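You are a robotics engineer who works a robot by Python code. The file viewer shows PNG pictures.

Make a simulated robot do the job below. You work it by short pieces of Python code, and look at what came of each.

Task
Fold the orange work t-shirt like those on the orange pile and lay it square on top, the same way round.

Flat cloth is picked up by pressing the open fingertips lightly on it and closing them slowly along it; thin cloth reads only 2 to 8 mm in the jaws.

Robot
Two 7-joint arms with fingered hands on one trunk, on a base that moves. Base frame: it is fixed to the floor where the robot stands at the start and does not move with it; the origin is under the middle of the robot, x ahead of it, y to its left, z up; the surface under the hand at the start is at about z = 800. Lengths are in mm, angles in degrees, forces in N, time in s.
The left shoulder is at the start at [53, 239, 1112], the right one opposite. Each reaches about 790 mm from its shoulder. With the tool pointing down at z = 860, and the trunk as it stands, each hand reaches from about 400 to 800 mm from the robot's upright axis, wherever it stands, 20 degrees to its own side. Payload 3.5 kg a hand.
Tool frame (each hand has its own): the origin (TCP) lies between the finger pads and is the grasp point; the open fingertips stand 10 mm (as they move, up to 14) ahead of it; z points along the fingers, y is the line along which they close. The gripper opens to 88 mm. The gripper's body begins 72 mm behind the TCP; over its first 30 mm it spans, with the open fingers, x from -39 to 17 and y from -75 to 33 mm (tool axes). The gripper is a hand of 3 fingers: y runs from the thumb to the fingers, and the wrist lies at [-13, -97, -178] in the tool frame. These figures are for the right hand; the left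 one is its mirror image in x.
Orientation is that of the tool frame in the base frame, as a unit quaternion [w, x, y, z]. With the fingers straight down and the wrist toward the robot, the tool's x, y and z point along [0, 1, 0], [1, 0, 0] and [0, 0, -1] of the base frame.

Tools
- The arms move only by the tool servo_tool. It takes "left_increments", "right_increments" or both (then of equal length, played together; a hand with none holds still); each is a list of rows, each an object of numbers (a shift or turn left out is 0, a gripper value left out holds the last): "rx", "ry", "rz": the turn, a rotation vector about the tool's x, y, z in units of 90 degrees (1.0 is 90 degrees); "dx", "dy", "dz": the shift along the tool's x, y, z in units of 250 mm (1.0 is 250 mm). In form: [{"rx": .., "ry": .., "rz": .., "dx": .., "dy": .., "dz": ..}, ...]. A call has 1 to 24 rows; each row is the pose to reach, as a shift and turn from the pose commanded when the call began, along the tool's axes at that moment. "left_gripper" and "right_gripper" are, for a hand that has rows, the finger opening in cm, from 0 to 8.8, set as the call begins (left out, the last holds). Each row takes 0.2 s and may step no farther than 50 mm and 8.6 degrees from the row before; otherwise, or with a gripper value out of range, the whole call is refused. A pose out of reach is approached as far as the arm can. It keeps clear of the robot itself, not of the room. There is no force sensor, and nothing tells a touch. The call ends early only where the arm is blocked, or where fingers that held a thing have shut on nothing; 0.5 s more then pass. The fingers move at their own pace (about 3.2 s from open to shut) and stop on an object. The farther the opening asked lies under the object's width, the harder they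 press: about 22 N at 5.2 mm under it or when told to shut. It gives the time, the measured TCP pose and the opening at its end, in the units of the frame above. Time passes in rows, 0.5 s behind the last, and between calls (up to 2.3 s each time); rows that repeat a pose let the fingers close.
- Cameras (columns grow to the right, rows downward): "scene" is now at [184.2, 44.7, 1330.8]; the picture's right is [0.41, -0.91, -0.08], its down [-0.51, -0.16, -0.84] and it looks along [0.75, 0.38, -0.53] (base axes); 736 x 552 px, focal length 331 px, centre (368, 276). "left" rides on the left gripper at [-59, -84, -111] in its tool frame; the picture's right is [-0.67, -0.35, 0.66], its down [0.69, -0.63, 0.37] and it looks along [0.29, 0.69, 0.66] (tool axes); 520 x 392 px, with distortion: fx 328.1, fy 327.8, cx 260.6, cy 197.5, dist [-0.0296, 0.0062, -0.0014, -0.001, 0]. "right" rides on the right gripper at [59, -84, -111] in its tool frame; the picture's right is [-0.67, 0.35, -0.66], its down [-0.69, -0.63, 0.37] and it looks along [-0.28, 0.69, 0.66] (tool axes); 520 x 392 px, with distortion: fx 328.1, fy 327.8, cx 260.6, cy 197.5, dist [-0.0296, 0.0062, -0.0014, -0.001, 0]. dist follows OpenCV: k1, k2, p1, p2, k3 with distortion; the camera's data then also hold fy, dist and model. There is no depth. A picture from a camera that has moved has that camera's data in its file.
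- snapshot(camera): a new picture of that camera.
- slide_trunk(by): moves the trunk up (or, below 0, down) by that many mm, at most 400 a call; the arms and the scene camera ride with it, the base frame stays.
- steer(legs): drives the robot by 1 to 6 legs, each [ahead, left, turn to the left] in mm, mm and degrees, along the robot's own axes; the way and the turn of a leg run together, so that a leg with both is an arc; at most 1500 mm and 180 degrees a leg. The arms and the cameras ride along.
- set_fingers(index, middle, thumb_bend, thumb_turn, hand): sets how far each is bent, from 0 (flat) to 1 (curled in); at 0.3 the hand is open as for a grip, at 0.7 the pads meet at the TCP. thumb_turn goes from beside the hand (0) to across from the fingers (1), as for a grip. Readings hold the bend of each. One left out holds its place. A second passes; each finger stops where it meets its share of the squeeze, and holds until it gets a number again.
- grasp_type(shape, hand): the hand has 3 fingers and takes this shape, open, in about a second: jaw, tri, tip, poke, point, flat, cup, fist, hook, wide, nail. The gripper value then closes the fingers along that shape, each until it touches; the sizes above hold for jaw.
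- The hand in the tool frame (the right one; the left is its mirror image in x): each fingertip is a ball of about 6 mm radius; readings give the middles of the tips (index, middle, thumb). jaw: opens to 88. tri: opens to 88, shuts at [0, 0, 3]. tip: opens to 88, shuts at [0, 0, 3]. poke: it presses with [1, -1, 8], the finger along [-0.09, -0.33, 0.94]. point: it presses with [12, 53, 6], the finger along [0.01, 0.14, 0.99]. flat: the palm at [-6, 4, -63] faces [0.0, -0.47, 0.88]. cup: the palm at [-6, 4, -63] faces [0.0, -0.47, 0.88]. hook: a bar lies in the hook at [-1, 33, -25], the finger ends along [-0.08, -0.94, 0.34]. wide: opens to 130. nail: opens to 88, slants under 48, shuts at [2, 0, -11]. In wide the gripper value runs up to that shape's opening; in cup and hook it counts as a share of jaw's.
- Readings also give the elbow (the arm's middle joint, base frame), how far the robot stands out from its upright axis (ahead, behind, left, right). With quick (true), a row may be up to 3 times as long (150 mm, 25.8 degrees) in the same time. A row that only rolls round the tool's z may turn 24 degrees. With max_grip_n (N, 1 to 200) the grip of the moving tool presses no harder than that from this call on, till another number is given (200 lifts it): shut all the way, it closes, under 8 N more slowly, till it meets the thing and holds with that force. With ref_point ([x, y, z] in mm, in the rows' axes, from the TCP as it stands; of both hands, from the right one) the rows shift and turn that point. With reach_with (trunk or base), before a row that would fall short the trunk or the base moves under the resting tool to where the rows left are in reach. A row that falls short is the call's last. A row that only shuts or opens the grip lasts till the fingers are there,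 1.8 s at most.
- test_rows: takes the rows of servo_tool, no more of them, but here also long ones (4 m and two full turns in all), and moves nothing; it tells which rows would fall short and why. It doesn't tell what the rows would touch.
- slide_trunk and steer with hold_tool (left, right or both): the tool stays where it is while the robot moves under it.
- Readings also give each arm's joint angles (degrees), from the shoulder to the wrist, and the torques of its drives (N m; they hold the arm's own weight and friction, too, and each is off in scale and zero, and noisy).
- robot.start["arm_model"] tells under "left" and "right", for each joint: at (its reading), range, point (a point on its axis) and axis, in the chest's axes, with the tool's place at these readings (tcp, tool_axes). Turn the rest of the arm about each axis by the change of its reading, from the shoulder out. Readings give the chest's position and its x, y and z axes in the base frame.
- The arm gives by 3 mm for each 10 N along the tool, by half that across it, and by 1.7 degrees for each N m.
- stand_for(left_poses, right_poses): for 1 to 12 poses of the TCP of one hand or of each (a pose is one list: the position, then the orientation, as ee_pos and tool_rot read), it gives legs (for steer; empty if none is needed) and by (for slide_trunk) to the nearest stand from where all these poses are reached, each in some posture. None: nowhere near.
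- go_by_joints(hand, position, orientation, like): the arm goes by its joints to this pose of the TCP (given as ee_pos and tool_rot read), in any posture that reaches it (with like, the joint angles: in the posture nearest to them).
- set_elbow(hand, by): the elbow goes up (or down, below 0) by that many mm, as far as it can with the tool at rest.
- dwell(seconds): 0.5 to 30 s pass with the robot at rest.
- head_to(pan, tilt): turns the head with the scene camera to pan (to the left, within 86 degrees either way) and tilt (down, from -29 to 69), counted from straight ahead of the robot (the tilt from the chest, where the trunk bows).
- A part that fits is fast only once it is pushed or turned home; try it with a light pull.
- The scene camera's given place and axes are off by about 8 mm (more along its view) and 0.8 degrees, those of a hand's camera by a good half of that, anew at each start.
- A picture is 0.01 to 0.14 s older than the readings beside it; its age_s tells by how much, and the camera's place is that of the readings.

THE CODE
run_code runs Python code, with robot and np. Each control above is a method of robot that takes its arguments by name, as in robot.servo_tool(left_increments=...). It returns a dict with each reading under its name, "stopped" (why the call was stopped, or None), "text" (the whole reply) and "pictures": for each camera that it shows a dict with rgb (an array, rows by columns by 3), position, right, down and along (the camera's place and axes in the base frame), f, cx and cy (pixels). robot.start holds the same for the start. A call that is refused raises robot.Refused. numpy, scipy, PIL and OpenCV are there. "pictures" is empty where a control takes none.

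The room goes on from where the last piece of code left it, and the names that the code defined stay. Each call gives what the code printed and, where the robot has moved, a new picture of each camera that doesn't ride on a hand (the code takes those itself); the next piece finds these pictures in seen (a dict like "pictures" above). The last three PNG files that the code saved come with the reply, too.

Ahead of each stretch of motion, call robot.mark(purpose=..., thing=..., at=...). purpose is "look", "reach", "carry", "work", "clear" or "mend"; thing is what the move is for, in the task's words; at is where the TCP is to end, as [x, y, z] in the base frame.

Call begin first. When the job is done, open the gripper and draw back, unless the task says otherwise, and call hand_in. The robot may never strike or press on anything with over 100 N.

Request:
begin()

```text
The code runs in /workdir/runs/start0.
clock: 0.0
left_ee_pos: [318.1, 451.4, 1051.8]
left_tool_rot: [0.0, 0.708, 0.706, -0.001]
left_opening: 87.6
left_shape: jaw
left_bend: [0.3, 0.3, 0.3, 0.97]
left_fingertips: [[-4.6, 48.5, 1.5], [8.9, 49.8, 2.8], [0.5, -50.2, 1.4]]
left_joint angles: [-40.3, 75.8, 77.3, 129.4, 122.3, -95.2, 48.2]
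left_joint torques: [-0.29, 6.87, 4.92, -1.21, -0.18, 0.29, -0.02]
left_elbow: [-31.0, 530.0, 1107.0]
right_ee_pos: [346.2, 6.1, 1150.9]
right_tool_rot: [-0.004, 0.711, 0.703, -0.002]
right_opening: 87.6
right_shape: jaw
right_bend: [0.3, 0.3, 0.3, 0.97]
right_fingertips: [[5.4, 48.8, 2.5], [-9.0, 49.9, 2.8], [0.1, -49.9, 0.9]]
right_joint angles: [139.0, 47.8, -72.3, 121.3, -118.3, 114.6, -112.4]
right_joint torques: [7.53, 2.6, 3.56, -3.74, -0.37, -0.21, 0.02]
right_elbow: [298.0, -291.0, 1341.0]
trunk travel left (down, up): [-190.0, 264.0]
robot x, y, heading: [2.8, -0.8, -0.0]
stands out: [410.0, 230.0, 600.0, 350.0]
chest position: [27.7, 1.7, 1111.4]
chest axes: [[0.9826, -0.0003, -0.1856], [0.0, 1.0, -0.0016], [0.1856, 0.0015, 0.9826]]
head pan, tilt: [24.6, 22.6]
at 0 s; pictures: scene
```

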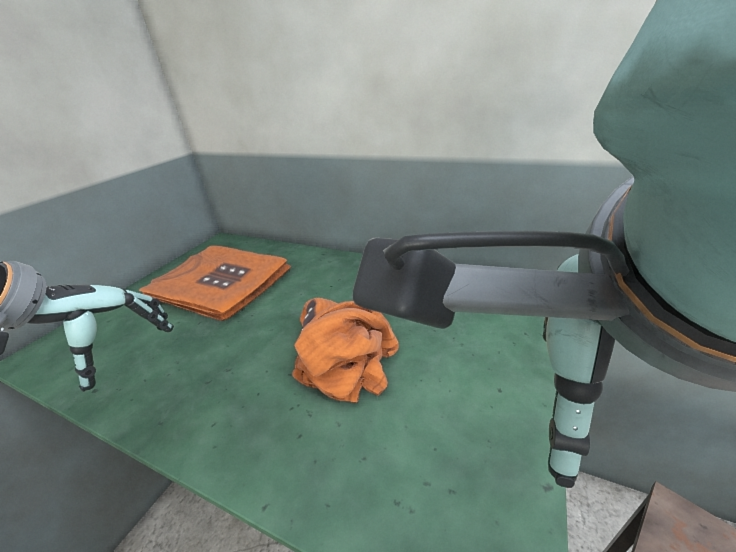

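```python
from PIL import Image
import json
print(robot.start.keys())
print({k:v for k,v in robot.start.items() if k not in('pictures','text')})
P={}
for c in ['scene','left','right']:
    r=robot.snapshot(camera=c)
    p=r['pictures'][c]; P[c]=p
    print({k:v for k,v in p.items() if k!='rgb'})
    im=Image.fromarray(p['rgb']); im=im.resize((im.width*2,im.height*2),Image.LANCZOS); im.save(c+'.png')
print([m for m in dir(robot) if not m.startswith('_')])
```

```text
dict_keys(['stopped', 'text', 'clock', 'left_ee_pos', 'left_tool_rot', 'left_opening', 'left_shape', 'left_bend', 'left_fingertips', 'left_joint angles', 'left_joint torques', 'left_elbow', 'right_ee_pos', 'right_tool_rot', 'right_opening', 'right_shape', 'right_bend', 'right_fingertips', 'right_joint angles', 'right_joint torques', 'right_elbow', 'trunk travel left (down, up)', 'robot x, y, heading', 'stands out', 'chest position', 'chest axes', 'head pan, tilt', 'pictures', 'arm_model'])
{'stopped': None, 'clock': 0.0, 'left_ee_pos': [318.1, 451.4, 1051.8], 'left_tool_rot': [0.0, 0.708, 0.706, -0.001], 'left_opening': 87.6, 'left_shape': 'jaw', 'left_bend': [0.3, 0.3, 0.3, 0.97], 'left_fingertips': [[-4.6, 48.5, 1.5], [8.9, 49.8, 2.8], [0.5, -50.2, 1.4]], 'left_joint angles': [-40.3, 75.8, 77.3, 129.4, 122.3, -95.2, 48.2], 'left_joint torques': [-0.29, 6.87, 4.92, -1.21, -0.18, 0.29, -0.02], 'left_elbow': [-31.0, 530.0, 1107.0], 'right_ee_pos': [346.2, 6.1, 1150.9], 'right_tool_rot': [-0.004, 0.711, 0.703, -0.002], 'right_opening': 87.6, 'right_shape': 'jaw', 'right_bend': [0.3, 0.3, 0.3, 0.97], 'right_fingertips': [[5.4, 48.8, 2.5], [-9.0, 49.9, 2.8], [0.1, -49.9, 0.9]], 'right_joint angles': [139.0, 47.8, -72.3, 121.3, -118.3, 114.6, -112.4], 'right_joint torques': [7.53, 2.6, 3.56, -3.74, -0.37, -0.21,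 0.02], 'right_elbow': [298.0, -291.0, 1341.0], 'trunk travel left (down, up)': [-190.0, 264.0], 'robot x, y, heading': [2.8, -0.8, -0.0], 'stands out': [410.0, 230.0, 600.0, 350.0], 'chest position': [27.7, 1.7, 1111.4], 'chest axes': [[0.9826, -0.0003, -0.1856], [0.0, 1.0, -0.0016], [0.1856, 0.0015, 0.9826]], 'head pan, tilt': [24.6, 22.6], 'arm_model': {'left': {'at': [-40.29, 75.76, 77.35, 129.44, 122.28, -95.19, 48.25], 'range': [[-66.0, 170.0], [-23.0, 147.0], [-147.0, 147.0], [2.0, 144.0], [-164.0, 164.0], [-164.0, 164.0], [-172.0, 172.0]], 'point': [[37.6, 171.3, 1.1], [24.7, 237.3, 5.7], [-5.8, 321.5, -5.7], [-56.5, 528.0, -14.5], [18.2, 524.8, 45.5], [165.6, 460.6, 154.9], [206.3, 460.6, 117.9]], 'axis': [[0.0009, -0.9549, -0.297], [0.7639, 0.1923, -0.616], [0.3372, -0.9328, 0.127], [0.6248, 0.1208, -0.7713], [-0.7581, 0.3304, -0.5623], [-0.8049, -0.5759, -0.1428], [-0.7399, -0.001, 0.6727]], 'slides': [False, False, False, False, False, False, False], 'tcp': [293.8, 448.1, -1.9], 'tool_axes': [[0.0005, 1.0, 0.0021], [0.9825, -0.0009, 0.1861], [0.1861, 0.002, -0.9825]]}, 'right': {'at': [139.01, 47.76, -72.34, 121.29, -118.35, 114.62, -112.4], 'range': [[-66.0, 170.0], [-23.0, 147.0], [-147.0, 147.0], [2.0, 144.0], [-164.0, 164.0], [-164.0, 164.0], [-172.0, 172.0]], 'point': [[37.7, -174.7, 0.6], [50.7, -231.8, 33.9], [101.6, -258.5, 103.7], [222.8, -293.2, 275.0], [218.2, -197.9, 285.2], [175.9, -10.3, 256.9], [216.3, -10.4, 219.6]], 'axis': [[-0.0003, -0.9558, 0.2941], [0.7562, -0.1926, -0.6254], [0.5633, -0.2949, 0.7719], [-0.8216, -0.1004, 0.5612], [-0.2173, 0.9652, -0.1456], [-0.1726, 0.3399, -0.9245], [0.7345, -0.0014, -0.6786]], 'slides': [False, False, False, False, False, False, False], 'tcp': [303.1, 2.5, 99.3], 'tool_axes': [[0.01, 0.9999, 0.0088], [0.9839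, -0.0115, 0.1781], [0.1782, 0.0069, -0.984]]}}}
{'position': array([ 184.2,   44.7, 1330.8]), 'right': array([ 0.4096, -0.9091, -0.0759]), 'down': array([-0.5146, -0.1615, -0.8421]), 'along': array([ 0.7533,  0.384 , -0.534 ]), 'f': 331.0, 'cx': 368.0, 'cy': 276.0, 'age_s': 0.11}
{'position': array([ 233.3,  393.4, 1163.5]), 'right': array([-0.3506, -0.6705, -0.6538]), 'down': array([-0.6301,  0.6854, -0.3651]), 'along': array([ 0.6929,  0.2839, -0.6628]), 'f': 328.1, 'cx': 260.6, 'cy': 197.5, 'fy': 327.8, 'dist': array([-0.0296,  0.0062, -0.0014, -0.001 ,  0.    ]), 'model': 'radial', 'age_s': 0.098}
{'position': array([ 263.5,   63.9, 1262. ]), 'right': array([ 0.3479, -0.6761,  0.6496]), 'down': array([-0.641 , -0.6771, -0.3614]), 'along': array([ 0.6841, -0.2906, -0.6689]), 'f': 328.1, 'cx': 260.6, 'cy': 197.5, 'fy': 327.8, 'dist': array([-0.0296,  0.0062, -0.0014, -0.001 ,  0.    ]), 'model': 'radial', 'age_s': 0.118}
['Refused', 'start']
at 0 s; pictures: scene.png, left.png, right.png
```

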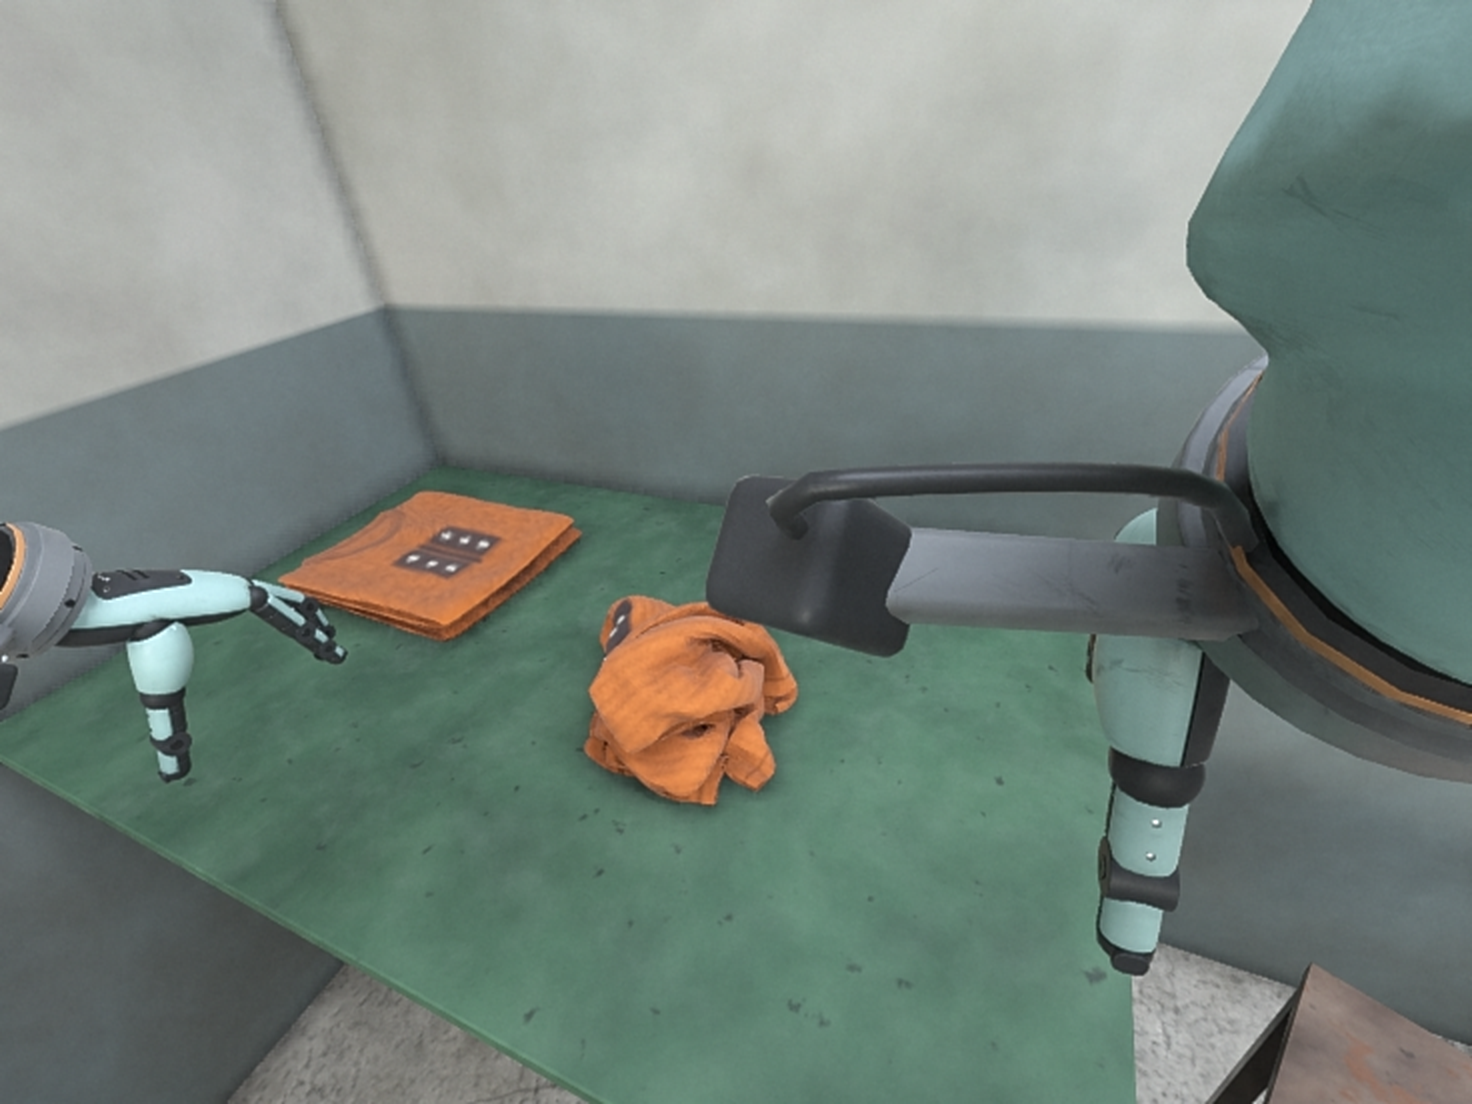

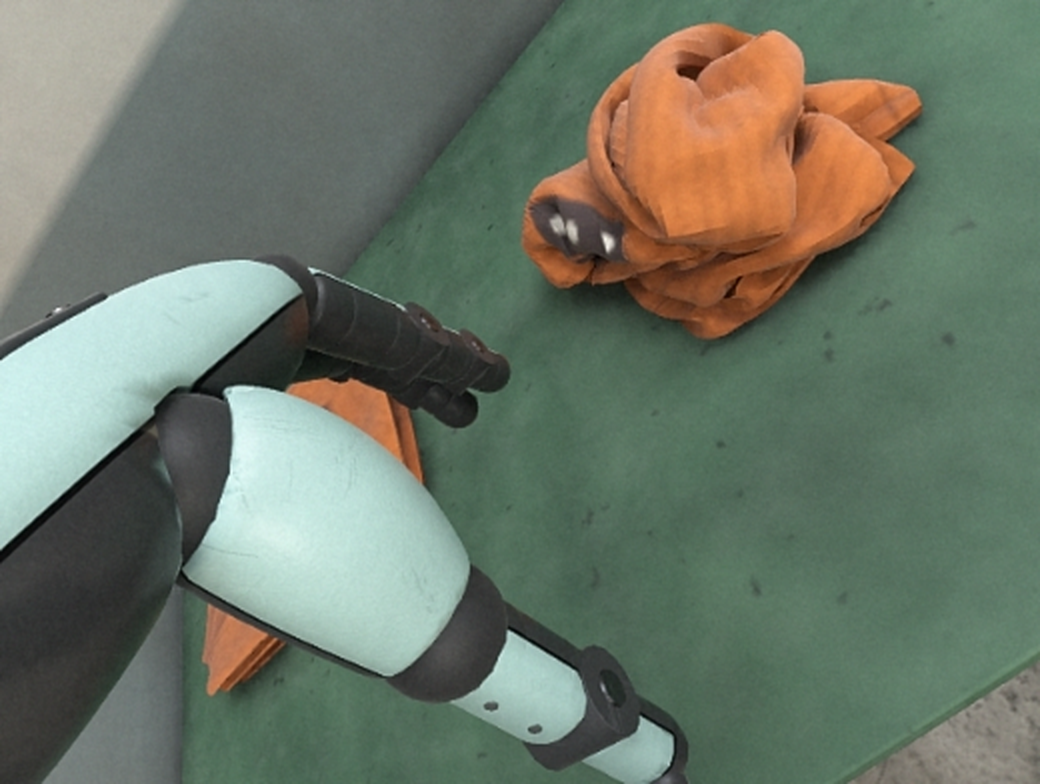

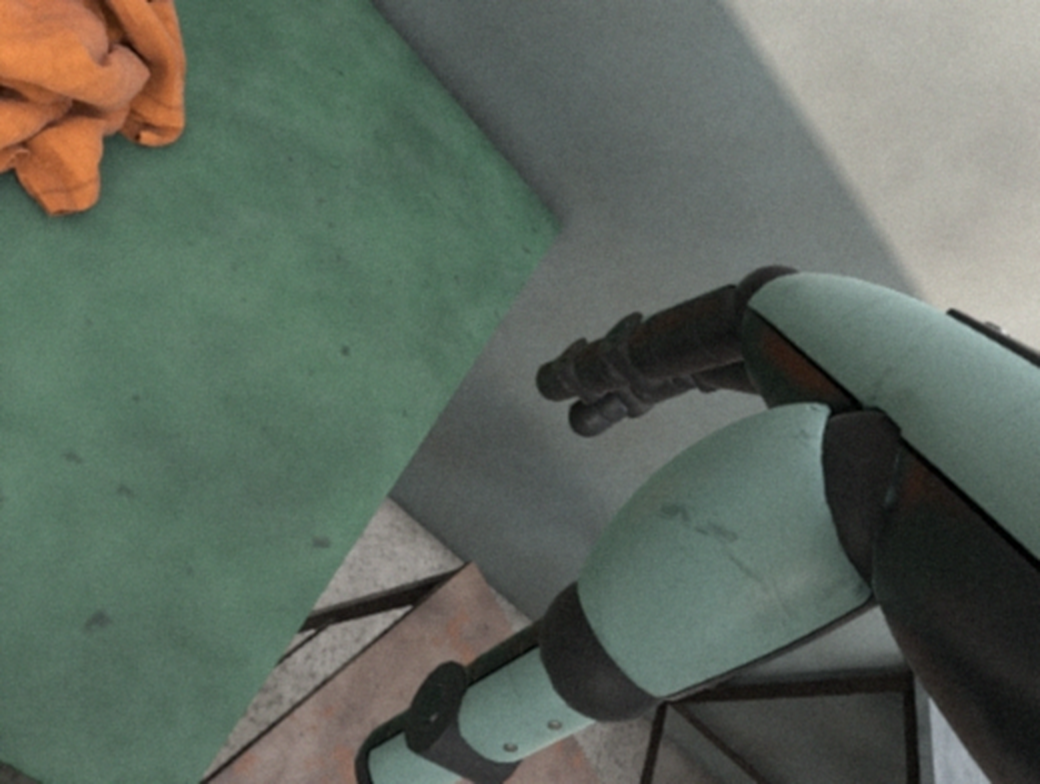

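```python
import cv2
from scipy.spatial.transform import Rotation as Rot
from PIL import ImageDraw
def camR(p): return np.array([p['right'],p['down'],p['along']],float)
def proj(p,X):
    X=np.asarray(X,float); sh=X.shape[:-1]
    c=(X.reshape(-1,3)-np.array(p['position']))@camR(p).T
    z=np.where(c[:,2]>1,c[:,2],np.nan)
    x=c[:,0]/z;y=c[:,1]/z
    if 'dist' in p:
        k1,k2,p1,p2,k3=p['dist']; r2=x*x+y*y
        r2=np.where(r2>3,np.nan,r2)
        d=1+k1*r2+k2*r2**2+k3*r2**3
        x,y=x*d+2*p1*x*y+p2*(r2+2*x*x), y*d+p1*(r2+2*y*y)+2*p2*x*y
    return np.stack([p['f']*x+p['cx'],p.get('fy',p['f'])*y+p['cy']],-1).reshape(sh+(2,))
def ray(p,u,v):
    x=(u-p['cx'])/p['f']; y=(v-p['cy'])/p.get('fy',p['f'])
    if 'dist' in p:
        K=np.array([[p['f'],0,p['cx']],[0,p['fy'],p['cy']],[0,0,1.]])
        x,y=cv2.undistortPoints(np.array([[[u,v]]],float),K,np.array(p['dist'],float))[0,0]
    d=np.array([x,y,1.])@camR(p)
    return d/np.linalg.norm(d)
def onz(p,u,v,z=800):
    d=ray(p,u,v); o=np.array(p['position']); return o+d*(z-o[2])/d[2]
def tri(*obs):
    A=np.zeros((3,3));b=np.zeros(3)
    for p,u,v in obs:
        d=ray(p,u,v);M=np.eye(3)-np.outer(d,d);A+=M;b+=M@np.array(p['position'])
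    X=np.linalg.solve(A,b)
    return X,[float(np.linalg.norm(np.cross(X-p['position'],ray(p,u,v)))) for p,u,v in obs]
def ortho(p,z=800,xr=(200,1200),yr=(-300,1300),s=1.0,name=None,grid=100):
    xs=np.arange(xr[1],xr[0],-1/s); ys=np.arange(yr[1],yr[0],-1/s)
    X,Y=np.meshgrid(xs,ys,indexing='ij')
    uv=proj(p,np.stack([X,Y,np.full_like(X,z)],-1)); uv=np.nan_to_num(uv,nan=-10).astype(np.float32)
    im=cv2.remap(p['rgb'],uv[...,0],uv[...,1],cv2.INTER_CUBIC)
    I=Image.fromarray(im); 
    if grid:
        d=ImageDraw.Draw(I,'RGBA')
        for x in range(int(np.ceil(xr[0]/grid)*grid),int(xr[1])+1,grid):
            r=(xr[1]-x)*s; d.line([(0,r),(I.width,r)],fill=(255,255,255,60)); d.text((2,r+1),str(x),fill=(255,255,0,255))
        for y in range(int(np.ceil(yr[0]/grid)*grid),int(yr[1])+1,grid):
            c=(yr[1]-y)*s; d.line([(c,0),(c,I.height)],fill=(255,255,255,60)); d.text((c+2,2),str(y),fill=(255,255,0,255))
    if name: I.save(name)
    return I
def crop(p,box,k=4,name='crop.png',grid=0):
    im=Image.fromarray(p['rgb']).crop(box); im=im.resize((int(im.width*k),int(im.height*k)),Image.BICUBIC)
    if grid:
        d=ImageDraw.Draw(im,'RGBA')
        for u in range(-(-box[0]//grid)*grid,box[2],grid):
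            d.line([((u-box[0]+.5)*k,0),((u-box[0]+.5)*k,8)],fill=(255,255,0,255)); d.text(((u-box[0])*k+3,8),str(u),fill=(255,255,0,255))
        for v in range(-(-box[1]//grid)*grid,box[3],grid):
            d.line([(0,(v-box[1]+.5)*k),(8,(v-box[1]+.5)*k)],fill=(255,255,0,255)); d.text((10,(v-box[1])*k),str(v),fill=(255,255,0,255))
    if name: im.save(name)
    return im
ortho(P['scene'],name='o1.png',xr=(100,1300),yr=(-300,1400),s=0.8)
ortho(P['left'],name='o2.png',xr=(100,1300),yr=(-300,1400),s=0.8)
crop(P['scene'],(120,225,310,335),7,'c.png',grid=20)
```

```text
at 0 s; pictures: o1.png, o2.png, c.png
```

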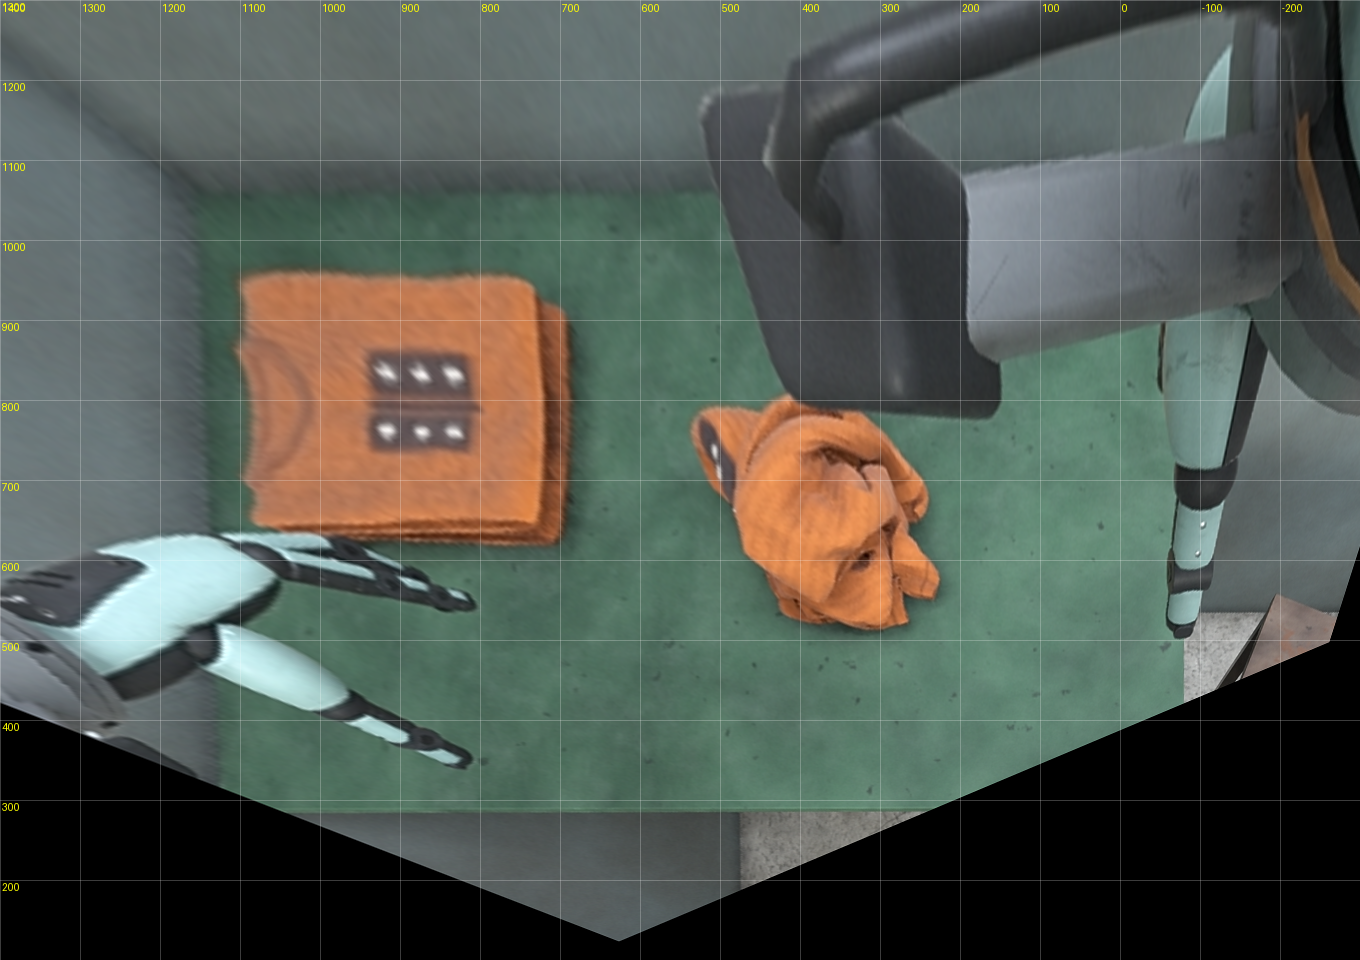

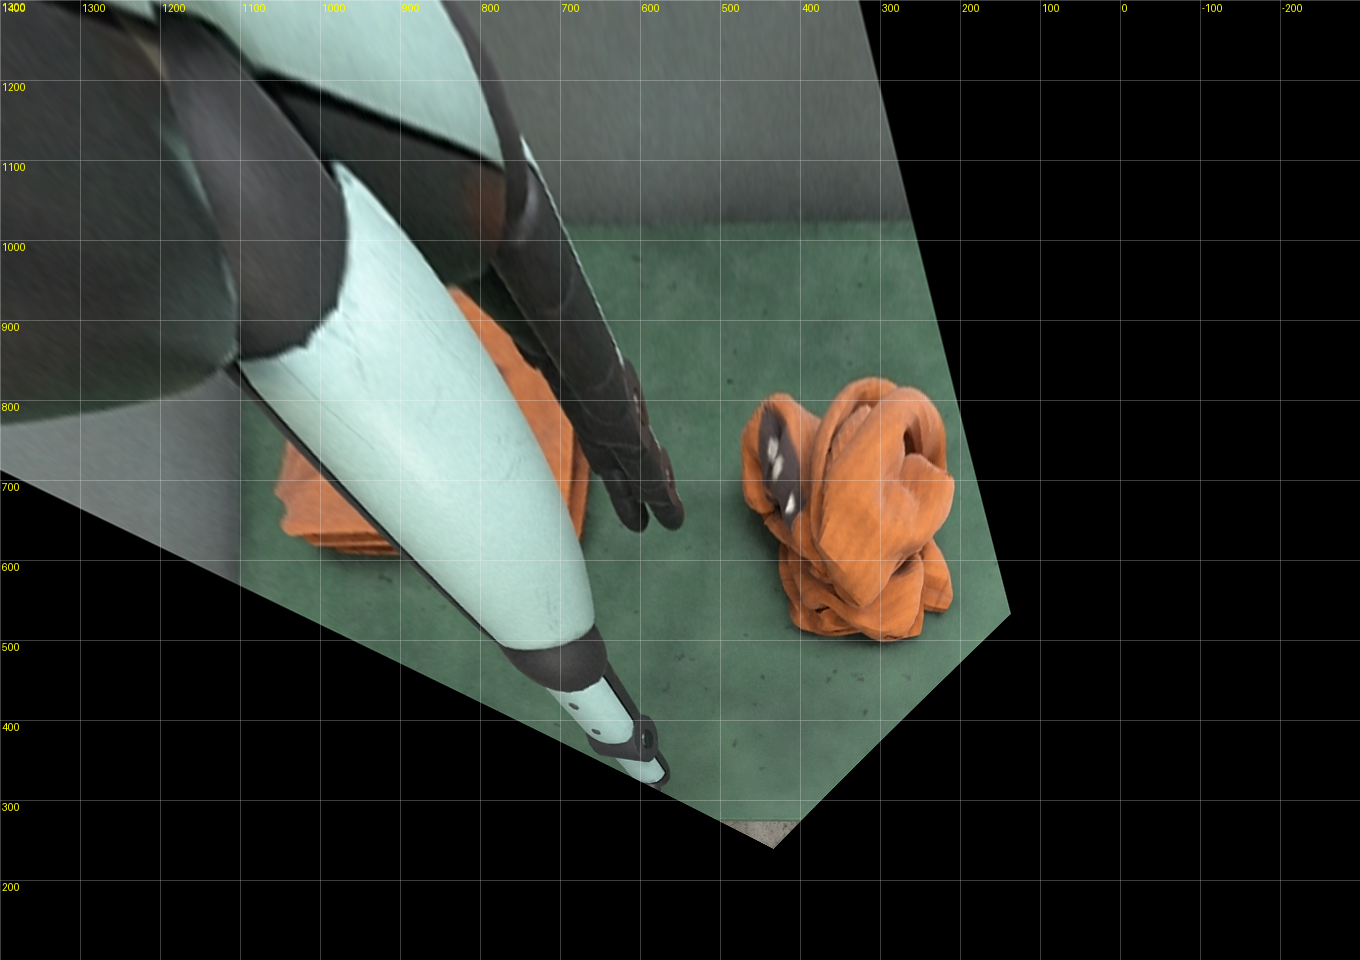

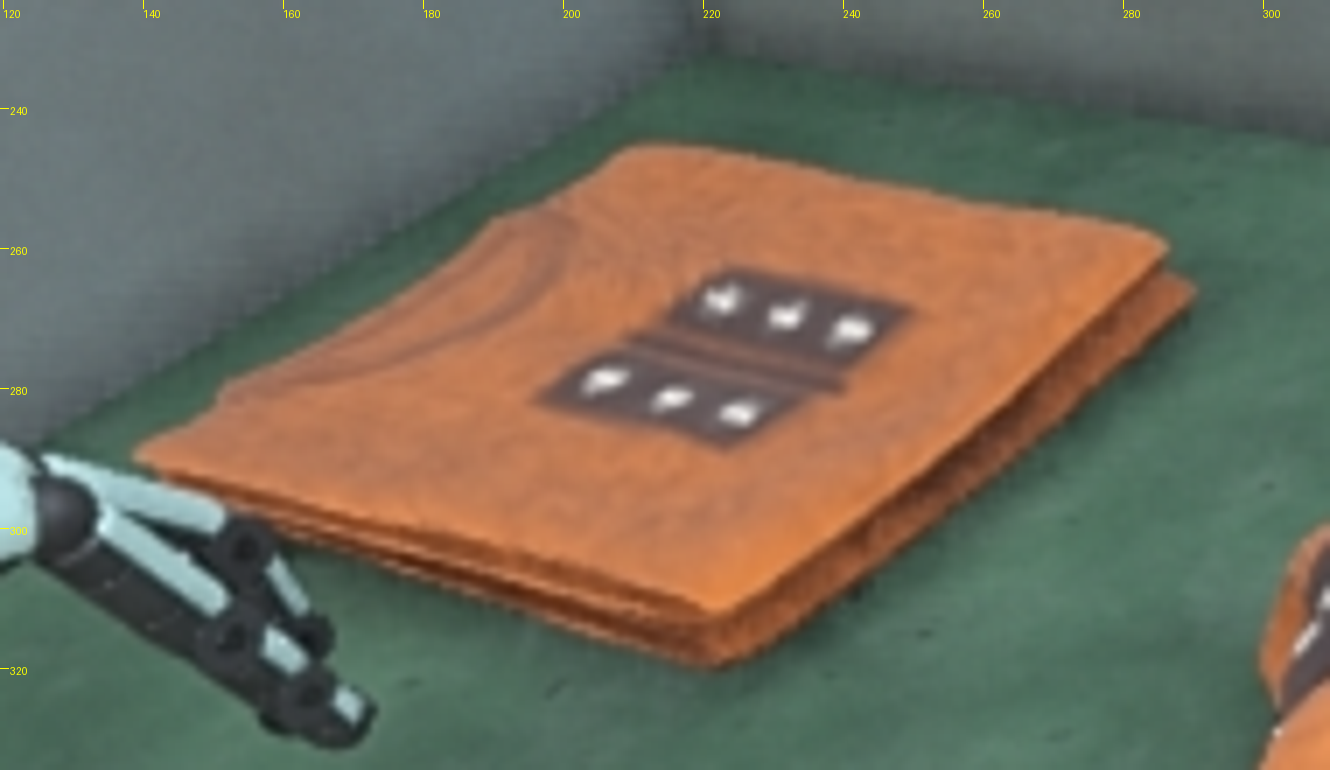

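```python
a=crop(P['scene'],(280,285,410,415),6,None,grid=20)
b=crop(P['left'],(250,0,470,180),4.3,None,grid=20)
W=Image.new('RGB',(a.width+b.width,max(a.height,b.height)));W.paste(a,(0,0));W.paste(b,(a.width,0));W.save('c.png')
AM=robot.start['arm_model']
def fk(hand,q,full=False):
    m=AM[hand]; T=np.eye(4); pts=[];axs=[]
    for i in range(7):
        ax=np.array(m['axis'][i]);ax/=np.linalg.norm(ax);pt=np.array(m['point'][i])
        pts.append(T[:3,:3]@pt+T[:3,3]);axs.append(T[:3,:3]@ax)
        R=Rot.from_rotvec(ax*np.radians(q[i]-m['at'][i])).as_matrix()
        Ti=np.eye(4);Ti[:3,:3]=R;Ti[:3,3]=pt-R@pt
        T=T@Ti
    p=T[:3,:3]@np.array(m['tcp'])+T[:3,3]; R=T[:3,:3]@np.array(m['tool_axes']).T
    return (p,R,np.array(pts),np.array(axs)) if full else (p,R)
s=robot.start
C=np.array(s['chest axes']).T; c0=np.array(s['chest position'])
for h in('left','right'):
    p,R,pts,axs=fk(h,s[h+'_joint angles'],True); print(C@p+c0, (C@R).round(2)); print((pts@C.T+c0).round())
    p,R,pts,axs=fk(h,[0]*7,True); print('zero',p.round(),pts.round(),axs.round(2),R.round(2))
```

```text
[ 316.08362402  449.75693619 1054.05624158] [[ 0.  1. -0.]
 [ 1. -0.  0.]
 [ 0. -0. -1.]]
[[  65.  173. 1105.]
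 [  53.  239. 1112.]
 [  21.  323. 1106.]
 [ -30.  530. 1107.]
 [  54.  527. 1152.]
 [ 219.  463. 1232.]
 [ 253.  462. 1188.]]
zero [   9.  227. -786.] [[  38.  171.    1.]
 [  38.  239.    1.]
 [  38.  239.  -89.]
 [  67.  239. -300.]
 [  38.  239. -391.]
 [  39.  240. -586.]
 [  39.  240. -641.]] [[ 0.   -0.95 -0.3 ]
 [ 1.    0.    0.  ]
 [-0.   -0.    1.  ]
 [ 0.   -1.   -0.  ]
 [-0.   -0.    1.  ]
 [-0.   -0.87  0.5 ]
 [-0.   -0.    1.  ]] [[-0.   0.8 -0.6]
 [ 1.   0.   0. ]
 [ 0.  -0.6 -0.8]]
[ 343.81864736    4.19733584 1152.86391803] [[ 0.01  1.   -0.01]
 [ 1.   -0.01  0.01]
 [ 0.01 -0.01 -1.  ]]
[[  65. -173. 1105.]
 [  84. -230. 1136.]
 [ 147. -257. 1195.]
 [ 298. -291. 1341.]
 [ 295. -196. 1352.]
 [ 248.   -8. 1331.]
 [ 281.   -9. 1287.]]
zero [  10. -228. -787.] [[  38. -175.    1.]
 [  38. -242.    1.]
 [  38. -242.  -90.]
 [  67. -242. -301.]
 [  39. -242. -392.]
 [  39. -241. -586.]
 [  39. -241. -641.]] [[-0.   -0.96  0.29]
 [-1.   -0.   -0.  ]
 [ 0.    0.   -1.  ]
 [ 0.   -1.   -0.  ]
 [ 0.    0.   -1.  ]
 [ 0.   -0.87 -0.5 ]
 [ 0.    0.   -1.  ]] [[-0.   0.8 -0.6]
 [ 1.   0.   0. ]
 [ 0.  -0.6 -0.8]]
at 0 s; pictures: c.png
```

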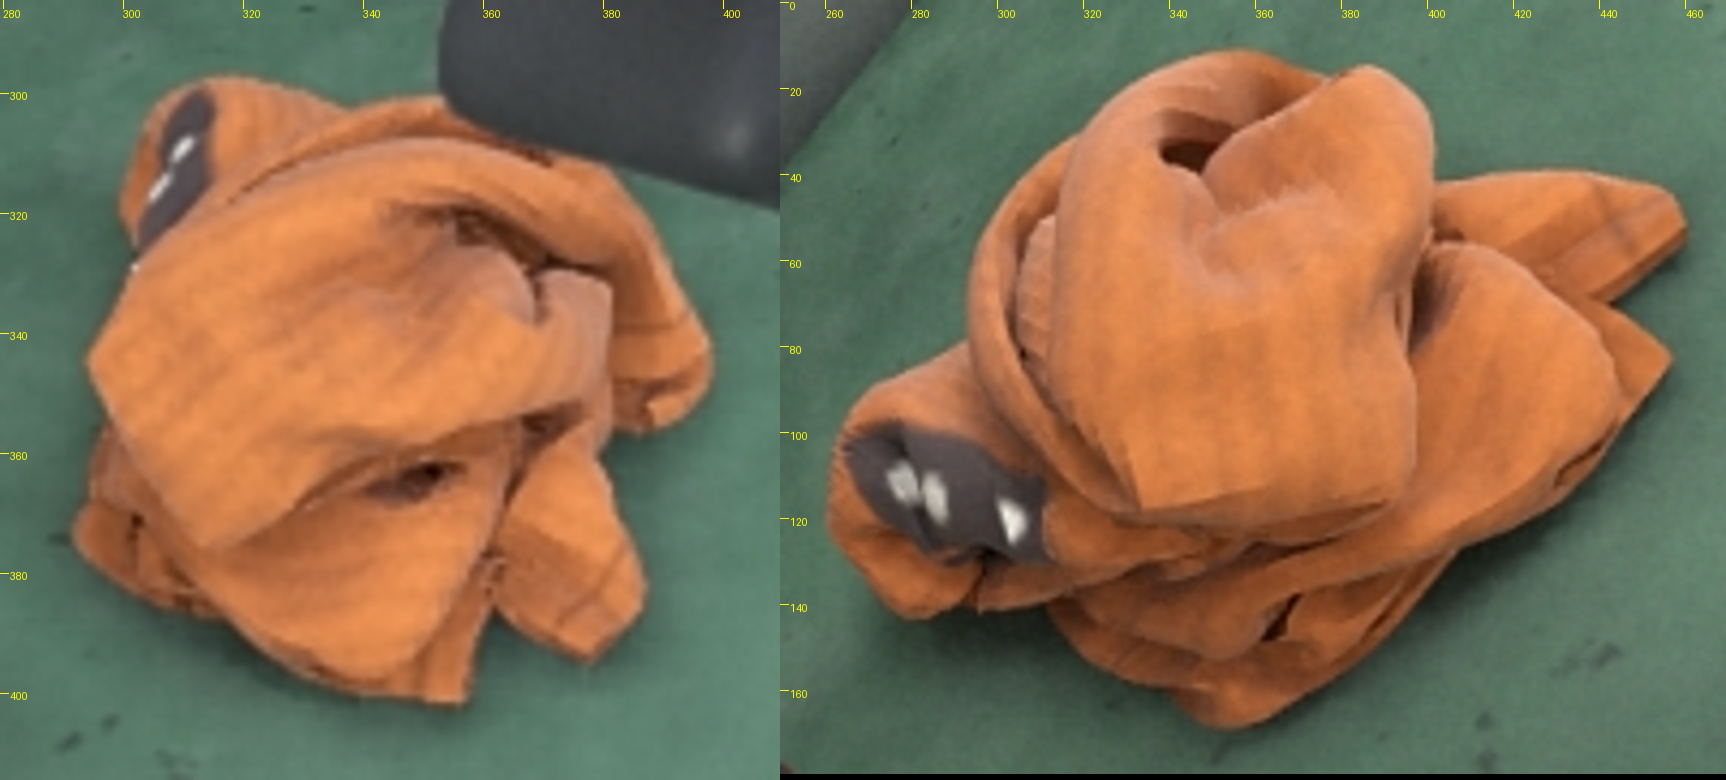

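```python
from scipy.optimize import least_squares
def Rq(q): return Rot.from_quat([q[1],q[2],q[3],q[0]]).as_matrix()
def qR(R):
    q=Rot.from_matrix(R).as_quat(); return [float(q[3]),float(q[0]),float(q[1]),float(q[2])]
RD=np.array([[0,1,0],[1,0,0],[0,0,-1.]]).T
def ori(yaw=0,pitch=0,roll=0):
    # yaw about base z; pitch>0 tilts the fingers forward (toward tool +y); roll about the hand's forward axis
    return Rot.from_euler('z',yaw,degrees=True).as_matrix()@Rot.from_euler('x',roll,degrees=True).as_matrix()@Rot.from_euler('y',-pitch,degrees=True).as_matrix()@RD
_AX={h:np.array(AM[h]['axis'])/np.linalg.norm(AM[h]['axis'],axis=1)[:,None] for h in AM}
_PT={h:np.array(AM[h]['point']) for h in AM}
def rodr(a,t):
    K=np.array([[0,-a[2],a[1]],[a[2],0,-a[0]],[-a[1],a[0],0]]); return np.eye(3)+np.sin(t)*K+(1-np.cos(t))*K@K
def fkf(h,q):
    m=AM[h];R=np.eye(3);t=np.zeros(3);pts=np.zeros((7,3));axs=np.zeros((7,3))
    for i in range(7):
        pts[i]=R@_PT[h][i]+t;axs[i]=R@_AX[h][i]
        Ri=rodr(_AX[h][i],np.radians(q[i]-m['at'][i])); t=t+R@(_PT[h][i]-Ri@_PT[h][i]); R=R@Ri
    return R@np.array(m['tcp'])+t, R@np.array(m['tool_axes']).T,pts,axs
def ik(h,p,R,q0,C,c0,it=60,mar=3):
    p=C.T@(np.array(p,float)-c0);R=C.T@R;q=np.array(q0,float);lo,hi=np.array(AM[h]['range']).T;lo=lo+mar;hi=hi-mar
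    for k in range(it):
        pp,RR,pts,axs=fkf(h,q)
        e=np.r_[p-pp,200*Rot.from_matrix(R@RR.T).as_rotvec()]
        if np.linalg.norm(e)<0.5:break
        J=np.vstack([np.cross(axs,pp-pts).T,200*axs.T])
        e2=e*min(1,80/np.linalg.norm(e))
        w=np.ones(7)
        for _ in range(3):
            Jw=J*w; dq=np.degrees(w*(Jw.T@np.linalg.solve(Jw@Jw.T+100*np.eye(6),e2)))
            bad=((q>=hi)&(dq>0))|((q<=lo)&(dq<0))
            if not bad.any():break
            w[bad]=0
        q=np.clip(q+dq,lo,hi)
    return q,np.linalg.norm(e),C@pts[3]+c0
rng=np.random.default_rng(0)
def iks(h,p,R,C,c0,n=30):
    lo,hi=np.array(AM[h]['range']).T;out=[]
    for k in range(n):
        q,e,el=ik(h,p,R,lo+(hi-lo)*rng.random(7),C,c0)
        if e<1: out.append((q,el))
    return out
for q,el in sorted(iks('left',[550,250,815],ori(0),C,c0,40),key=lambda a:(a[0][5]>0,a[1][2])): print(q.round(),el.round())
for x in (780,820,860,900,950):
    print(x, robot.stand_for(left_poses=[[x,300,812]+qR(ori(0))]))
```

```text
[  34.    1.   15.  107.   37. -112.   31.] [214. 235. 837.]
[  34.    1.   15.  107.   36. -112.   31.] [214. 232. 837.]
[  37.   -8.   23.  108.   29. -111.   21.] [218. 189. 844.]
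[  37.   -8.   23.  108.   29. -111.   21.] [219. 189. 844.]
[  31.   20.   -0.  107.   49. -109.   48.] [212. 323. 849.]
[  40.  -15.   31.  108.   23. -109.   12.] [225. 154. 857.]
[ 53.  64. -51. 108.  62. -76.  82.] [ 256.  470. 1023.]
[119. -19. 143. 108. -24. -62. -74.] [ 327.   47. 1135.]
[119. -18. 144. 108. -24. -62. -75.] [ 327.   48. 1137.]
[ 113.   62. -134.  108.   46.  -39.  119.] [ 326.  399. 1212.]
[ 119.   56. -144.  108.   39.  -34.  130.] [ 335.  371. 1232.]
[ 37.  -9.  25. 108. 136. 111. 127.] [219. 184. 846.]
[ 40. -13.  30. 108. 133. 110. 122.] [223. 161. 854.]
[  53.   65.  -52.  109. -161.   76. -141.] [ 256.  470. 1025.]
[  58.   67.  -59.  109. -159.   72. -136.] [ 263.  472. 1045.]
[  72.   71.  -79.  109. -155.   64. -123.] [ 279.  468. 1092.]
[ 108.   65. -127.  109. -153.   43.  -89.] [ 319.  415. 1196.]
780 {'stopped': None, 'text': 'legs: [[150.0, 150.0, 0.0]]\nby: -100.0', 'legs': [[150.0, 150.0, 0.0]], 'by': -100.0, 'pictures': {}}
820 {'stopped': None, 'text': 'legs: [[150.0, 150.0, 0.0]]\nby: -100.0', 'legs': [[150.0, 150.0, 0.0]], 'by': -100.0, 'pictures': {}}
860 {'stopped': None, 'text': 'legs: [[150.0, 150.0, 0.0], [0.0, 0.0, -15.0]]\nby: -100.0', 'legs': [[150.0, 150.0, 0.0], [0.0, 0.0, -15.0]], 'by': -100.0, 'pictures': {}}
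900 {'stopped': None, 'text': 'legs: [[150.0, 225.0, 0.0], [0.0, 0.0, -30.0]]\nby: -100.0', 'legs': [[150.0, 225.0, 0.0], [0.0, 0.0, -30.0]], 'by': -100.0, 'pictures': {}}
950 {'stopped': None, 'text': 'legs: [[150.0, 150.0, 0.0], [0.0, 0.0, -60.0]]\nby: -100.0', 'legs': [[150.0, 150.0, 0.0], [0.0, 0.0, -60.0]], 'by': -100.0, 'pictures': {}}
at 0 s; pictures: scene
```

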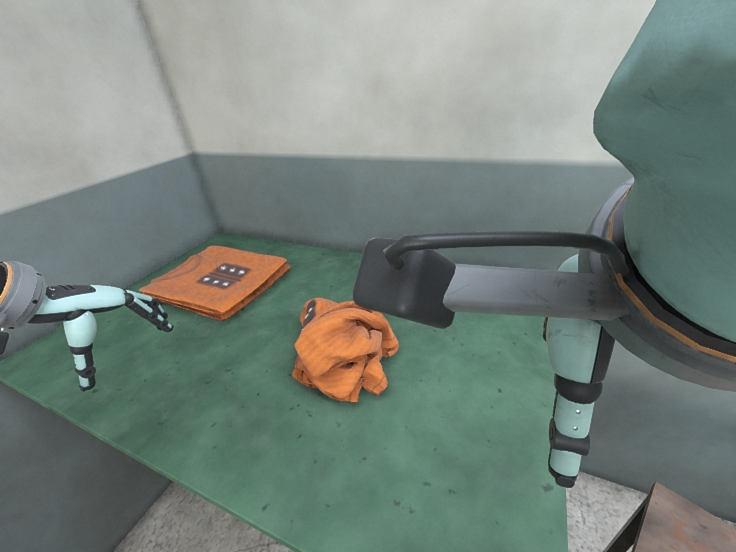

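```python
robot.mark(purpose='look',thing='floor and table edge on the way to the t-shirt',at=[318,451,1052])
r=robot.head_to(pan=50,tilt=58)
print(r['text'])
p=r['pictures'].get('scene') or robot.snapshot(camera='scene')['pictures']['scene']
ALL=[('scene',P['scene']),('left',P['left']),('right',P['right']),('scene',p)]
```

```text
clock: 1.0
left_ee_pos: [318.2, 451.7, 1052.2]
left_tool_rot: [0.0, 0.708, 0.706, -0.001]
left_opening: 87.6
left_shape: jaw
left_bend: [0.3, 0.3, 0.3, 0.97]
left_fingertips: [[-4.6, 48.5, 1.5], [8.9, 49.8, 2.8], [0.5, -50.2, 1.4]]
left_joint angles: [-40.3, 75.8, 77.4, 129.3, 122.4, -95.3, 48.2]
left_joint torques: [-0.43, 6.92, 4.99, -1.16, -0.15, 0.29, -0.04]
left_elbow: [-30.0, 530.0, 1107.0]
right_ee_pos: [346.1, 6.3, 1151.2]
right_tool_rot: [-0.005, 0.711, 0.703, -0.002]
right_opening: 87.6
right_shape: jaw
right_bend: [0.3, 0.3, 0.3, 0.97]
right_fingertips: [[5.4, 48.8, 2.5], [-9.0, 49.9, 2.8], [0.1, -49.9, 0.9]]
right_joint angles: [139.1, 47.7, -72.4, 121.2, -118.3, 114.7, -112.5]
right_joint torques: [7.39, 2.99, 3.57, -3.78, -0.36, -0.22, 0.01]
right_elbow: [298.0, -291.0, 1341.0]
trunk travel left (down, up): [-190.0, 264.0]
robot x, y, heading: [2.8, -0.8, -0.0]
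stands out: [410.0, 230.0, 600.0, 350.0]
chest position: [27.6, 1.7, 1111.4]
chest axes: [[0.9826, -0.0003, -0.1856], [0.0, 1.0, -0.0015], [0.1856, 0.0015, 0.9826]]
head pan, tilt: [27.0, 26.0]
cut short: leg 1
at 1 s; pictures: scene
```

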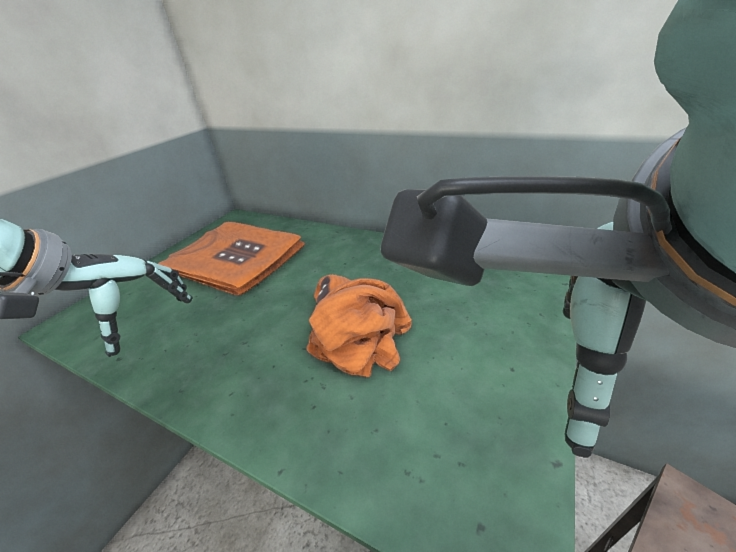

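```python
S=r
def mirror(q): q=np.array(q,float); return q*np.array([1,1,1,1,-1,1,-1])
def chest(s): return np.array(s['chest axes']).T,np.array(s['chest position'])
C,c0=chest(S)
q,e,el=ik('right',[430,-270,1020],ori(0),mirror([20,55,10,120,70,-110,60]),C,c0); print(q.round(),e,el.round())
robot.mark(purpose='reach',thing='orange work t-shirt',at=[430,-270,1020])
try:
    r=robot.go_by_joints(hand='right',position=[430,-270,1020],orientation=qR(ori(0)),like=[float(v) for v in q]); print(r['text']); S=r
    robot.mark(purpose='look',thing='floor and table edge on the way to the t-shirt',at=[430,-270,1020])
    r=robot.head_to(pan=50,tilt=58); S=r; print(r['head pan, tilt'],r['stopped'])
    ALL.append(('scene',r['pictures']['scene']))
except robot.Refused as e: print(e)
```

```text
[ 101.  -20.   79.  134.   11. -161.   -6.] 31.370398125349062 [ 336.  -65. 1082.]
clock: 5.9
left_ee_pos: [318.1, 450.7, 1051.9]
left_tool_rot: [0.0, 0.708, 0.706, -0.001]
left_opening: 87.6
left_shape: jaw
left_bend: [0.3, 0.3, 0.3, 0.97]
left_fingertips: [[-4.6, 48.5, 1.5], [8.9, 49.8, 2.8], [0.5, -50.2, 1.4]]
left_joint angles: [-40.3, 75.7, 77.3, 129.3, 122.3, -95.2, 48.1]
left_joint torques: [-0.48, 6.82, 4.85, -1.08, -0.11, 0.25, -0.08]
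left_elbow: [-31.0, 530.0, 1107.0]
right_ee_pos: [430.2, -270.2, 1019.4]
right_tool_rot: [0.001, 0.707, 0.707, -0.001]
right_opening: 87.9
right_shape: jaw
right_bend: [0.3, 0.3, 0.3, 0.97]
right_fingertips: [[5.4, 48.8, 2.5], [-9.0, 49.9, 2.8], [0.1, -49.9, 0.9]]
right_joint angles: [44.6, 70.7, -3.4, 136.6, 113.1, -128.8, 102.0]
right_joint torques: [6.04, 7.29, 4.18, -0.69, -0.23, -0.03, 0.03]
right_elbow: [218.0, -501.0, 1049.0]
trunk travel left (down, up): [-190.0, 264.0]
robot x, y, heading: [2.8, -0.8, -0.0]
stands out: [490.0, 230.0, 590.0, 580.0]
chest position: [27.7, 0.5, 1111.4]
chest axes: [[0.9826, -0.0001, -0.1856], [0.0, 1.0, -0.0005], [0.1856, 0.0004, 0.9826]]
head pan, tilt: [27.0, 26.0]
[49.9, 58.1] None
Traceback (most recent call last):
  File "code6", line 12, in <module>
    ALL.append(('scene',r['pictures']['scene']))
                        ~~~~~~~~~~~~~^^^^^^^^^
KeyError: 'scene'
at 7 s; pictures: scene
```

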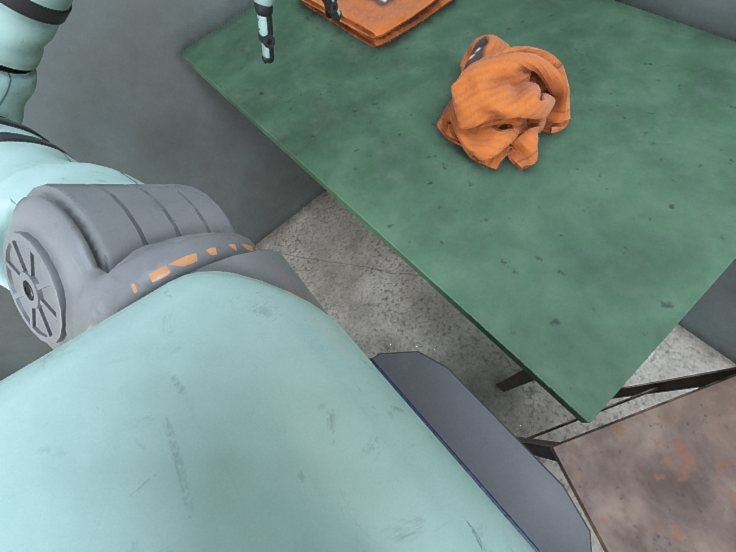

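```python
def snap(c):
    r=robot.snapshot(camera=c); p=r['pictures'][c]; return p
p=snap('scene'); ALL.append(('scene',p)); print({k:v for k,v in p.items() if k!='rgb'})
C,c0=chest(S)
pp,RR,pts,axs=fkf('right',S['right_joint angles']); print(C@pp+c0,(C@RR).round(2))
for h,sg in(('right',-1),('left',1)):
  print(h)
  for q,el in sorted(iks(h,[500,270*sg,950],ori(0),C,c0,40),key=lambda a:(a[0][5]>0,a[1][2])): print(q.round(),el.round())
for uv in [(375,355),(418,351),(445,365),(592,530),(497,387),(590,422),(555,447)]:
    print(uv,[onz(p,*uv,z).round() for z in(0,300,600,800)])
```

```text
{'position': array([ 129.2,   57.5, 1283.8]), 'right': array([ 0.7518, -0.644 , -0.1416]), 'down': array([-0.6351, -0.6495, -0.4182]), 'along': array([ 0.1773,  0.4043, -0.8973]), 'f': 331.0, 'cx': 368.0, 'cy': 276.0, 'age_s': 0.122}
[ 428.62052072 -271.61089884 1021.94430825] [[ 0.  1.  0.]
 [ 1. -0. -0.]
 [-0.  0. -1.]]
right
[  41.   24.    9.  124.   93. -161.   86.] [ 259. -339.  886.]
[  41.   29.    6.  124.   92. -154.   85.] [ 255. -364.  895.]
[  57.  -14.   38.  125.   47. -159.   36.] [ 285. -143.  907.]
[  59.  -17.   41.  125.   40. -155.   28.] [ 286. -128.  916.]
[  61.  -18.   43.  125.   36. -152.   24.] [ 287. -120.  921.]
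[  62.  -19.   45.  125.   33. -150.   20.] [ 288. -113.  927.]
[  40.   47.   -5.  124.   90. -131.   85.] [ 243. -436.  945.]
[  48.   72.  -25.  124.   87. -102.   86.] [ 228. -498. 1052.]
[  49.   73.  -27.  124.   87. -100.   86.] [ 227. -499. 1058.]
[ 112.   89. -106.  126.   79.  -62.   90.] [ 224. -487. 1222.]
[-63. 132.  69. 117.  83. -58.  86.] [ 210. -472. 1225.]
[ 122.   87. -119.  126.   77.  -57.   92.] [ 225. -478. 1241.]
[ 130.   85. -129.  125.   75.  -53.   93.] [ 227. -468. 1259.]
[ 132.   84. -131.  125.   75.  -52.   93.] [ 227. -465. 1264.]
[-32. 144.  30. 118.  81. -37.  90.] [ 214. -418. 1296.]
[-32. 144.  30. 118.  81. -37.  90.] [ 214. -418. 1296.]
[ 56. -13.  37. 125.  87. 161.  76.] [ 284. -146.  905.]
[ 57. -14.  38. 125.  87. 159.  76.] [ 285. -143.  907.]
[ 59. -16.  41. 125.  88. 155.  76.] [ 286. -130.  915.]
[ 40.  38.   1. 124. 158. 143. 152.] [ 249. -400.  916.]
[ 40.  39.   1. 124. 160. 142. 154.] [ 249. -404.  918.]
[ 63. -20.  46. 125.  89. 149.  77.] [ 288. -109.  930.]
[  54.   78.  -34.  125. -150.   94. -150.] [ 225. -504. 1084.]
[  60.   82.  -43.  125. -146.   87. -145.] [ 224. -507. 1112.]
[  73.   87.  -60.  125. -141.   79. -137.] [ 222. -505. 1149.]
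[ -61.  132.   67.  117. -128.   57. -125.] [ 210. -470. 1228.]
[ -60.  132.   66.  117. -128.   57. -124.] [ 210. -470. 1229.]
[ 141.   79. -143.  125. -131.   44. -107.] [ 231. -445. 1290.]
[ 141.   79. -144.  125. -131.   44. -106.] [ 231. -444. 1292.]
[ 142.   79. -144.  125. -131.   44. -106.] [ 231. -444. 1292.]
[ 142.   79. -144.  125. -131.   44. -106.] [ 231. -444. 1292.]
[ 142.   79. -144.  125. -131.   44. -106.] [ 231. -444. 1292.]
left
[  41.   24.    9.  124.   92. -159.   85.] [258. 339. 886.]
[  58.  -15.   40.  125.   44. -157.   32.] [286. 134. 912.]
[  40.   37.    2.  124.   90. -144.   84.] [249. 395. 913.]
[  62.  -19.   45.  125.   34. -151.   21.] [288. 113. 926.]
[  45.   67.  -19.  124.   88. -108.   85.] [ 229.  487. 1026.]
[139. -14. 141. 125. -39. -72. -71.] [ 297.   38. 1235.]
[-52. 134.  56. 117.  83. -52.  86.] [ 209.  459. 1245.]
[141. -12. 144. 125. -41. -69. -74.] [ 296.   46. 1250.]
[-39. 139.  40. 118.  82. -44.  88.] [ 211.  439. 1274.]
[ 137.   82. -138.  125.   73.  -48.   94.] [ 228.  455. 1277.]
[-37. 140.  37. 118.  82. -42.  88.] [ 211.  434. 1280.]
[-37. 140.  37. 118.  82. -42.  88.] [ 211.  433. 1280.]
[ 56. -13.  38. 125.  87. 161.  75.] [285. 146. 905.]
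[ 40.  35.   3. 124. 153. 146. 146.] [250. 385. 907.]
[ 62. -19.  45. 125.  89. 151.  76.] [288. 114. 926.]
[  51.   75.  -30.  124. -152.   96. -153.] [ 225.  501. 1072.]
[  61.   83.  -44.  125. -145.   86. -144.] [ 222.  505. 1115.]
[  94.   90.  -84.  126. -137.   69. -130.] [ 221.  496. 1191.]
[133. -20. 133. 125.  99.  81.  71.] [ 298.   25. 1199.]
[ -50.  134.   54.  117. -124.   51. -121.] [ 210.  458. 1248.]
[ 140.   80. -142.  125. -131.   45. -108.] [ 229.  446. 1287.]
[ 141.   79. -144.  125. -131.   44. -107.] [ 230.  443. 1292.]
[ -31.  144.   30.  118. -118.   36. -109.] [ 213.  416. 1297.]
[ -31.  144.   30.  118. -118.   36. -109.] [ 213.  416. 1297.]
(375, 355) [array([183., 360.,   0.]), array([170., 289., 300.]), array([158., 219., 600.]), array([149., 172., 800.])]
(418, 351) [array([315., 260.,   0.]), array([272., 213., 300.]), array([228., 165., 600.]), array([199., 134., 800.])]
(445, 365) [array([353., 156.,   0.]), array([300., 133., 300.]), array([248., 110., 600.]), array([213.,  95., 800.])]
(592, 530) [array([ 323., -460.,   -0.]), array([ 278., -339.,  300.]), array([ 233., -218.,  600.]), array([ 202., -138.,  800.])]
(497, 387) [array([432., -18.,   0.]), array([361.,  -1., 300.]), array([290.,  17., 600.]), array([243.,  29., 800.])]
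(590, 422) [array([ 567., -285.,    0.]), array([ 465., -205.,  300.]), array([ 362., -125.,  600.]), array([294., -72., 800.])]
(555, 447) [array([ 424., -260.,    0.]), array([ 355., -186.,  300.]), array([ 286., -112.,  600.]), array([240., -62., 800.])]
at 7 s; pictures: none, as the robot has not moved
```

```python
crop(p,(340,300,736,552),3.5,'c.png',grid=20)
pr=snap('right'); ALL.append(('right',pr)); Image.fromarray(pr['rgb']).resize((1040,784)).save('right.png')
```

```text
at 7 s; pictures: c.png, right.png
```

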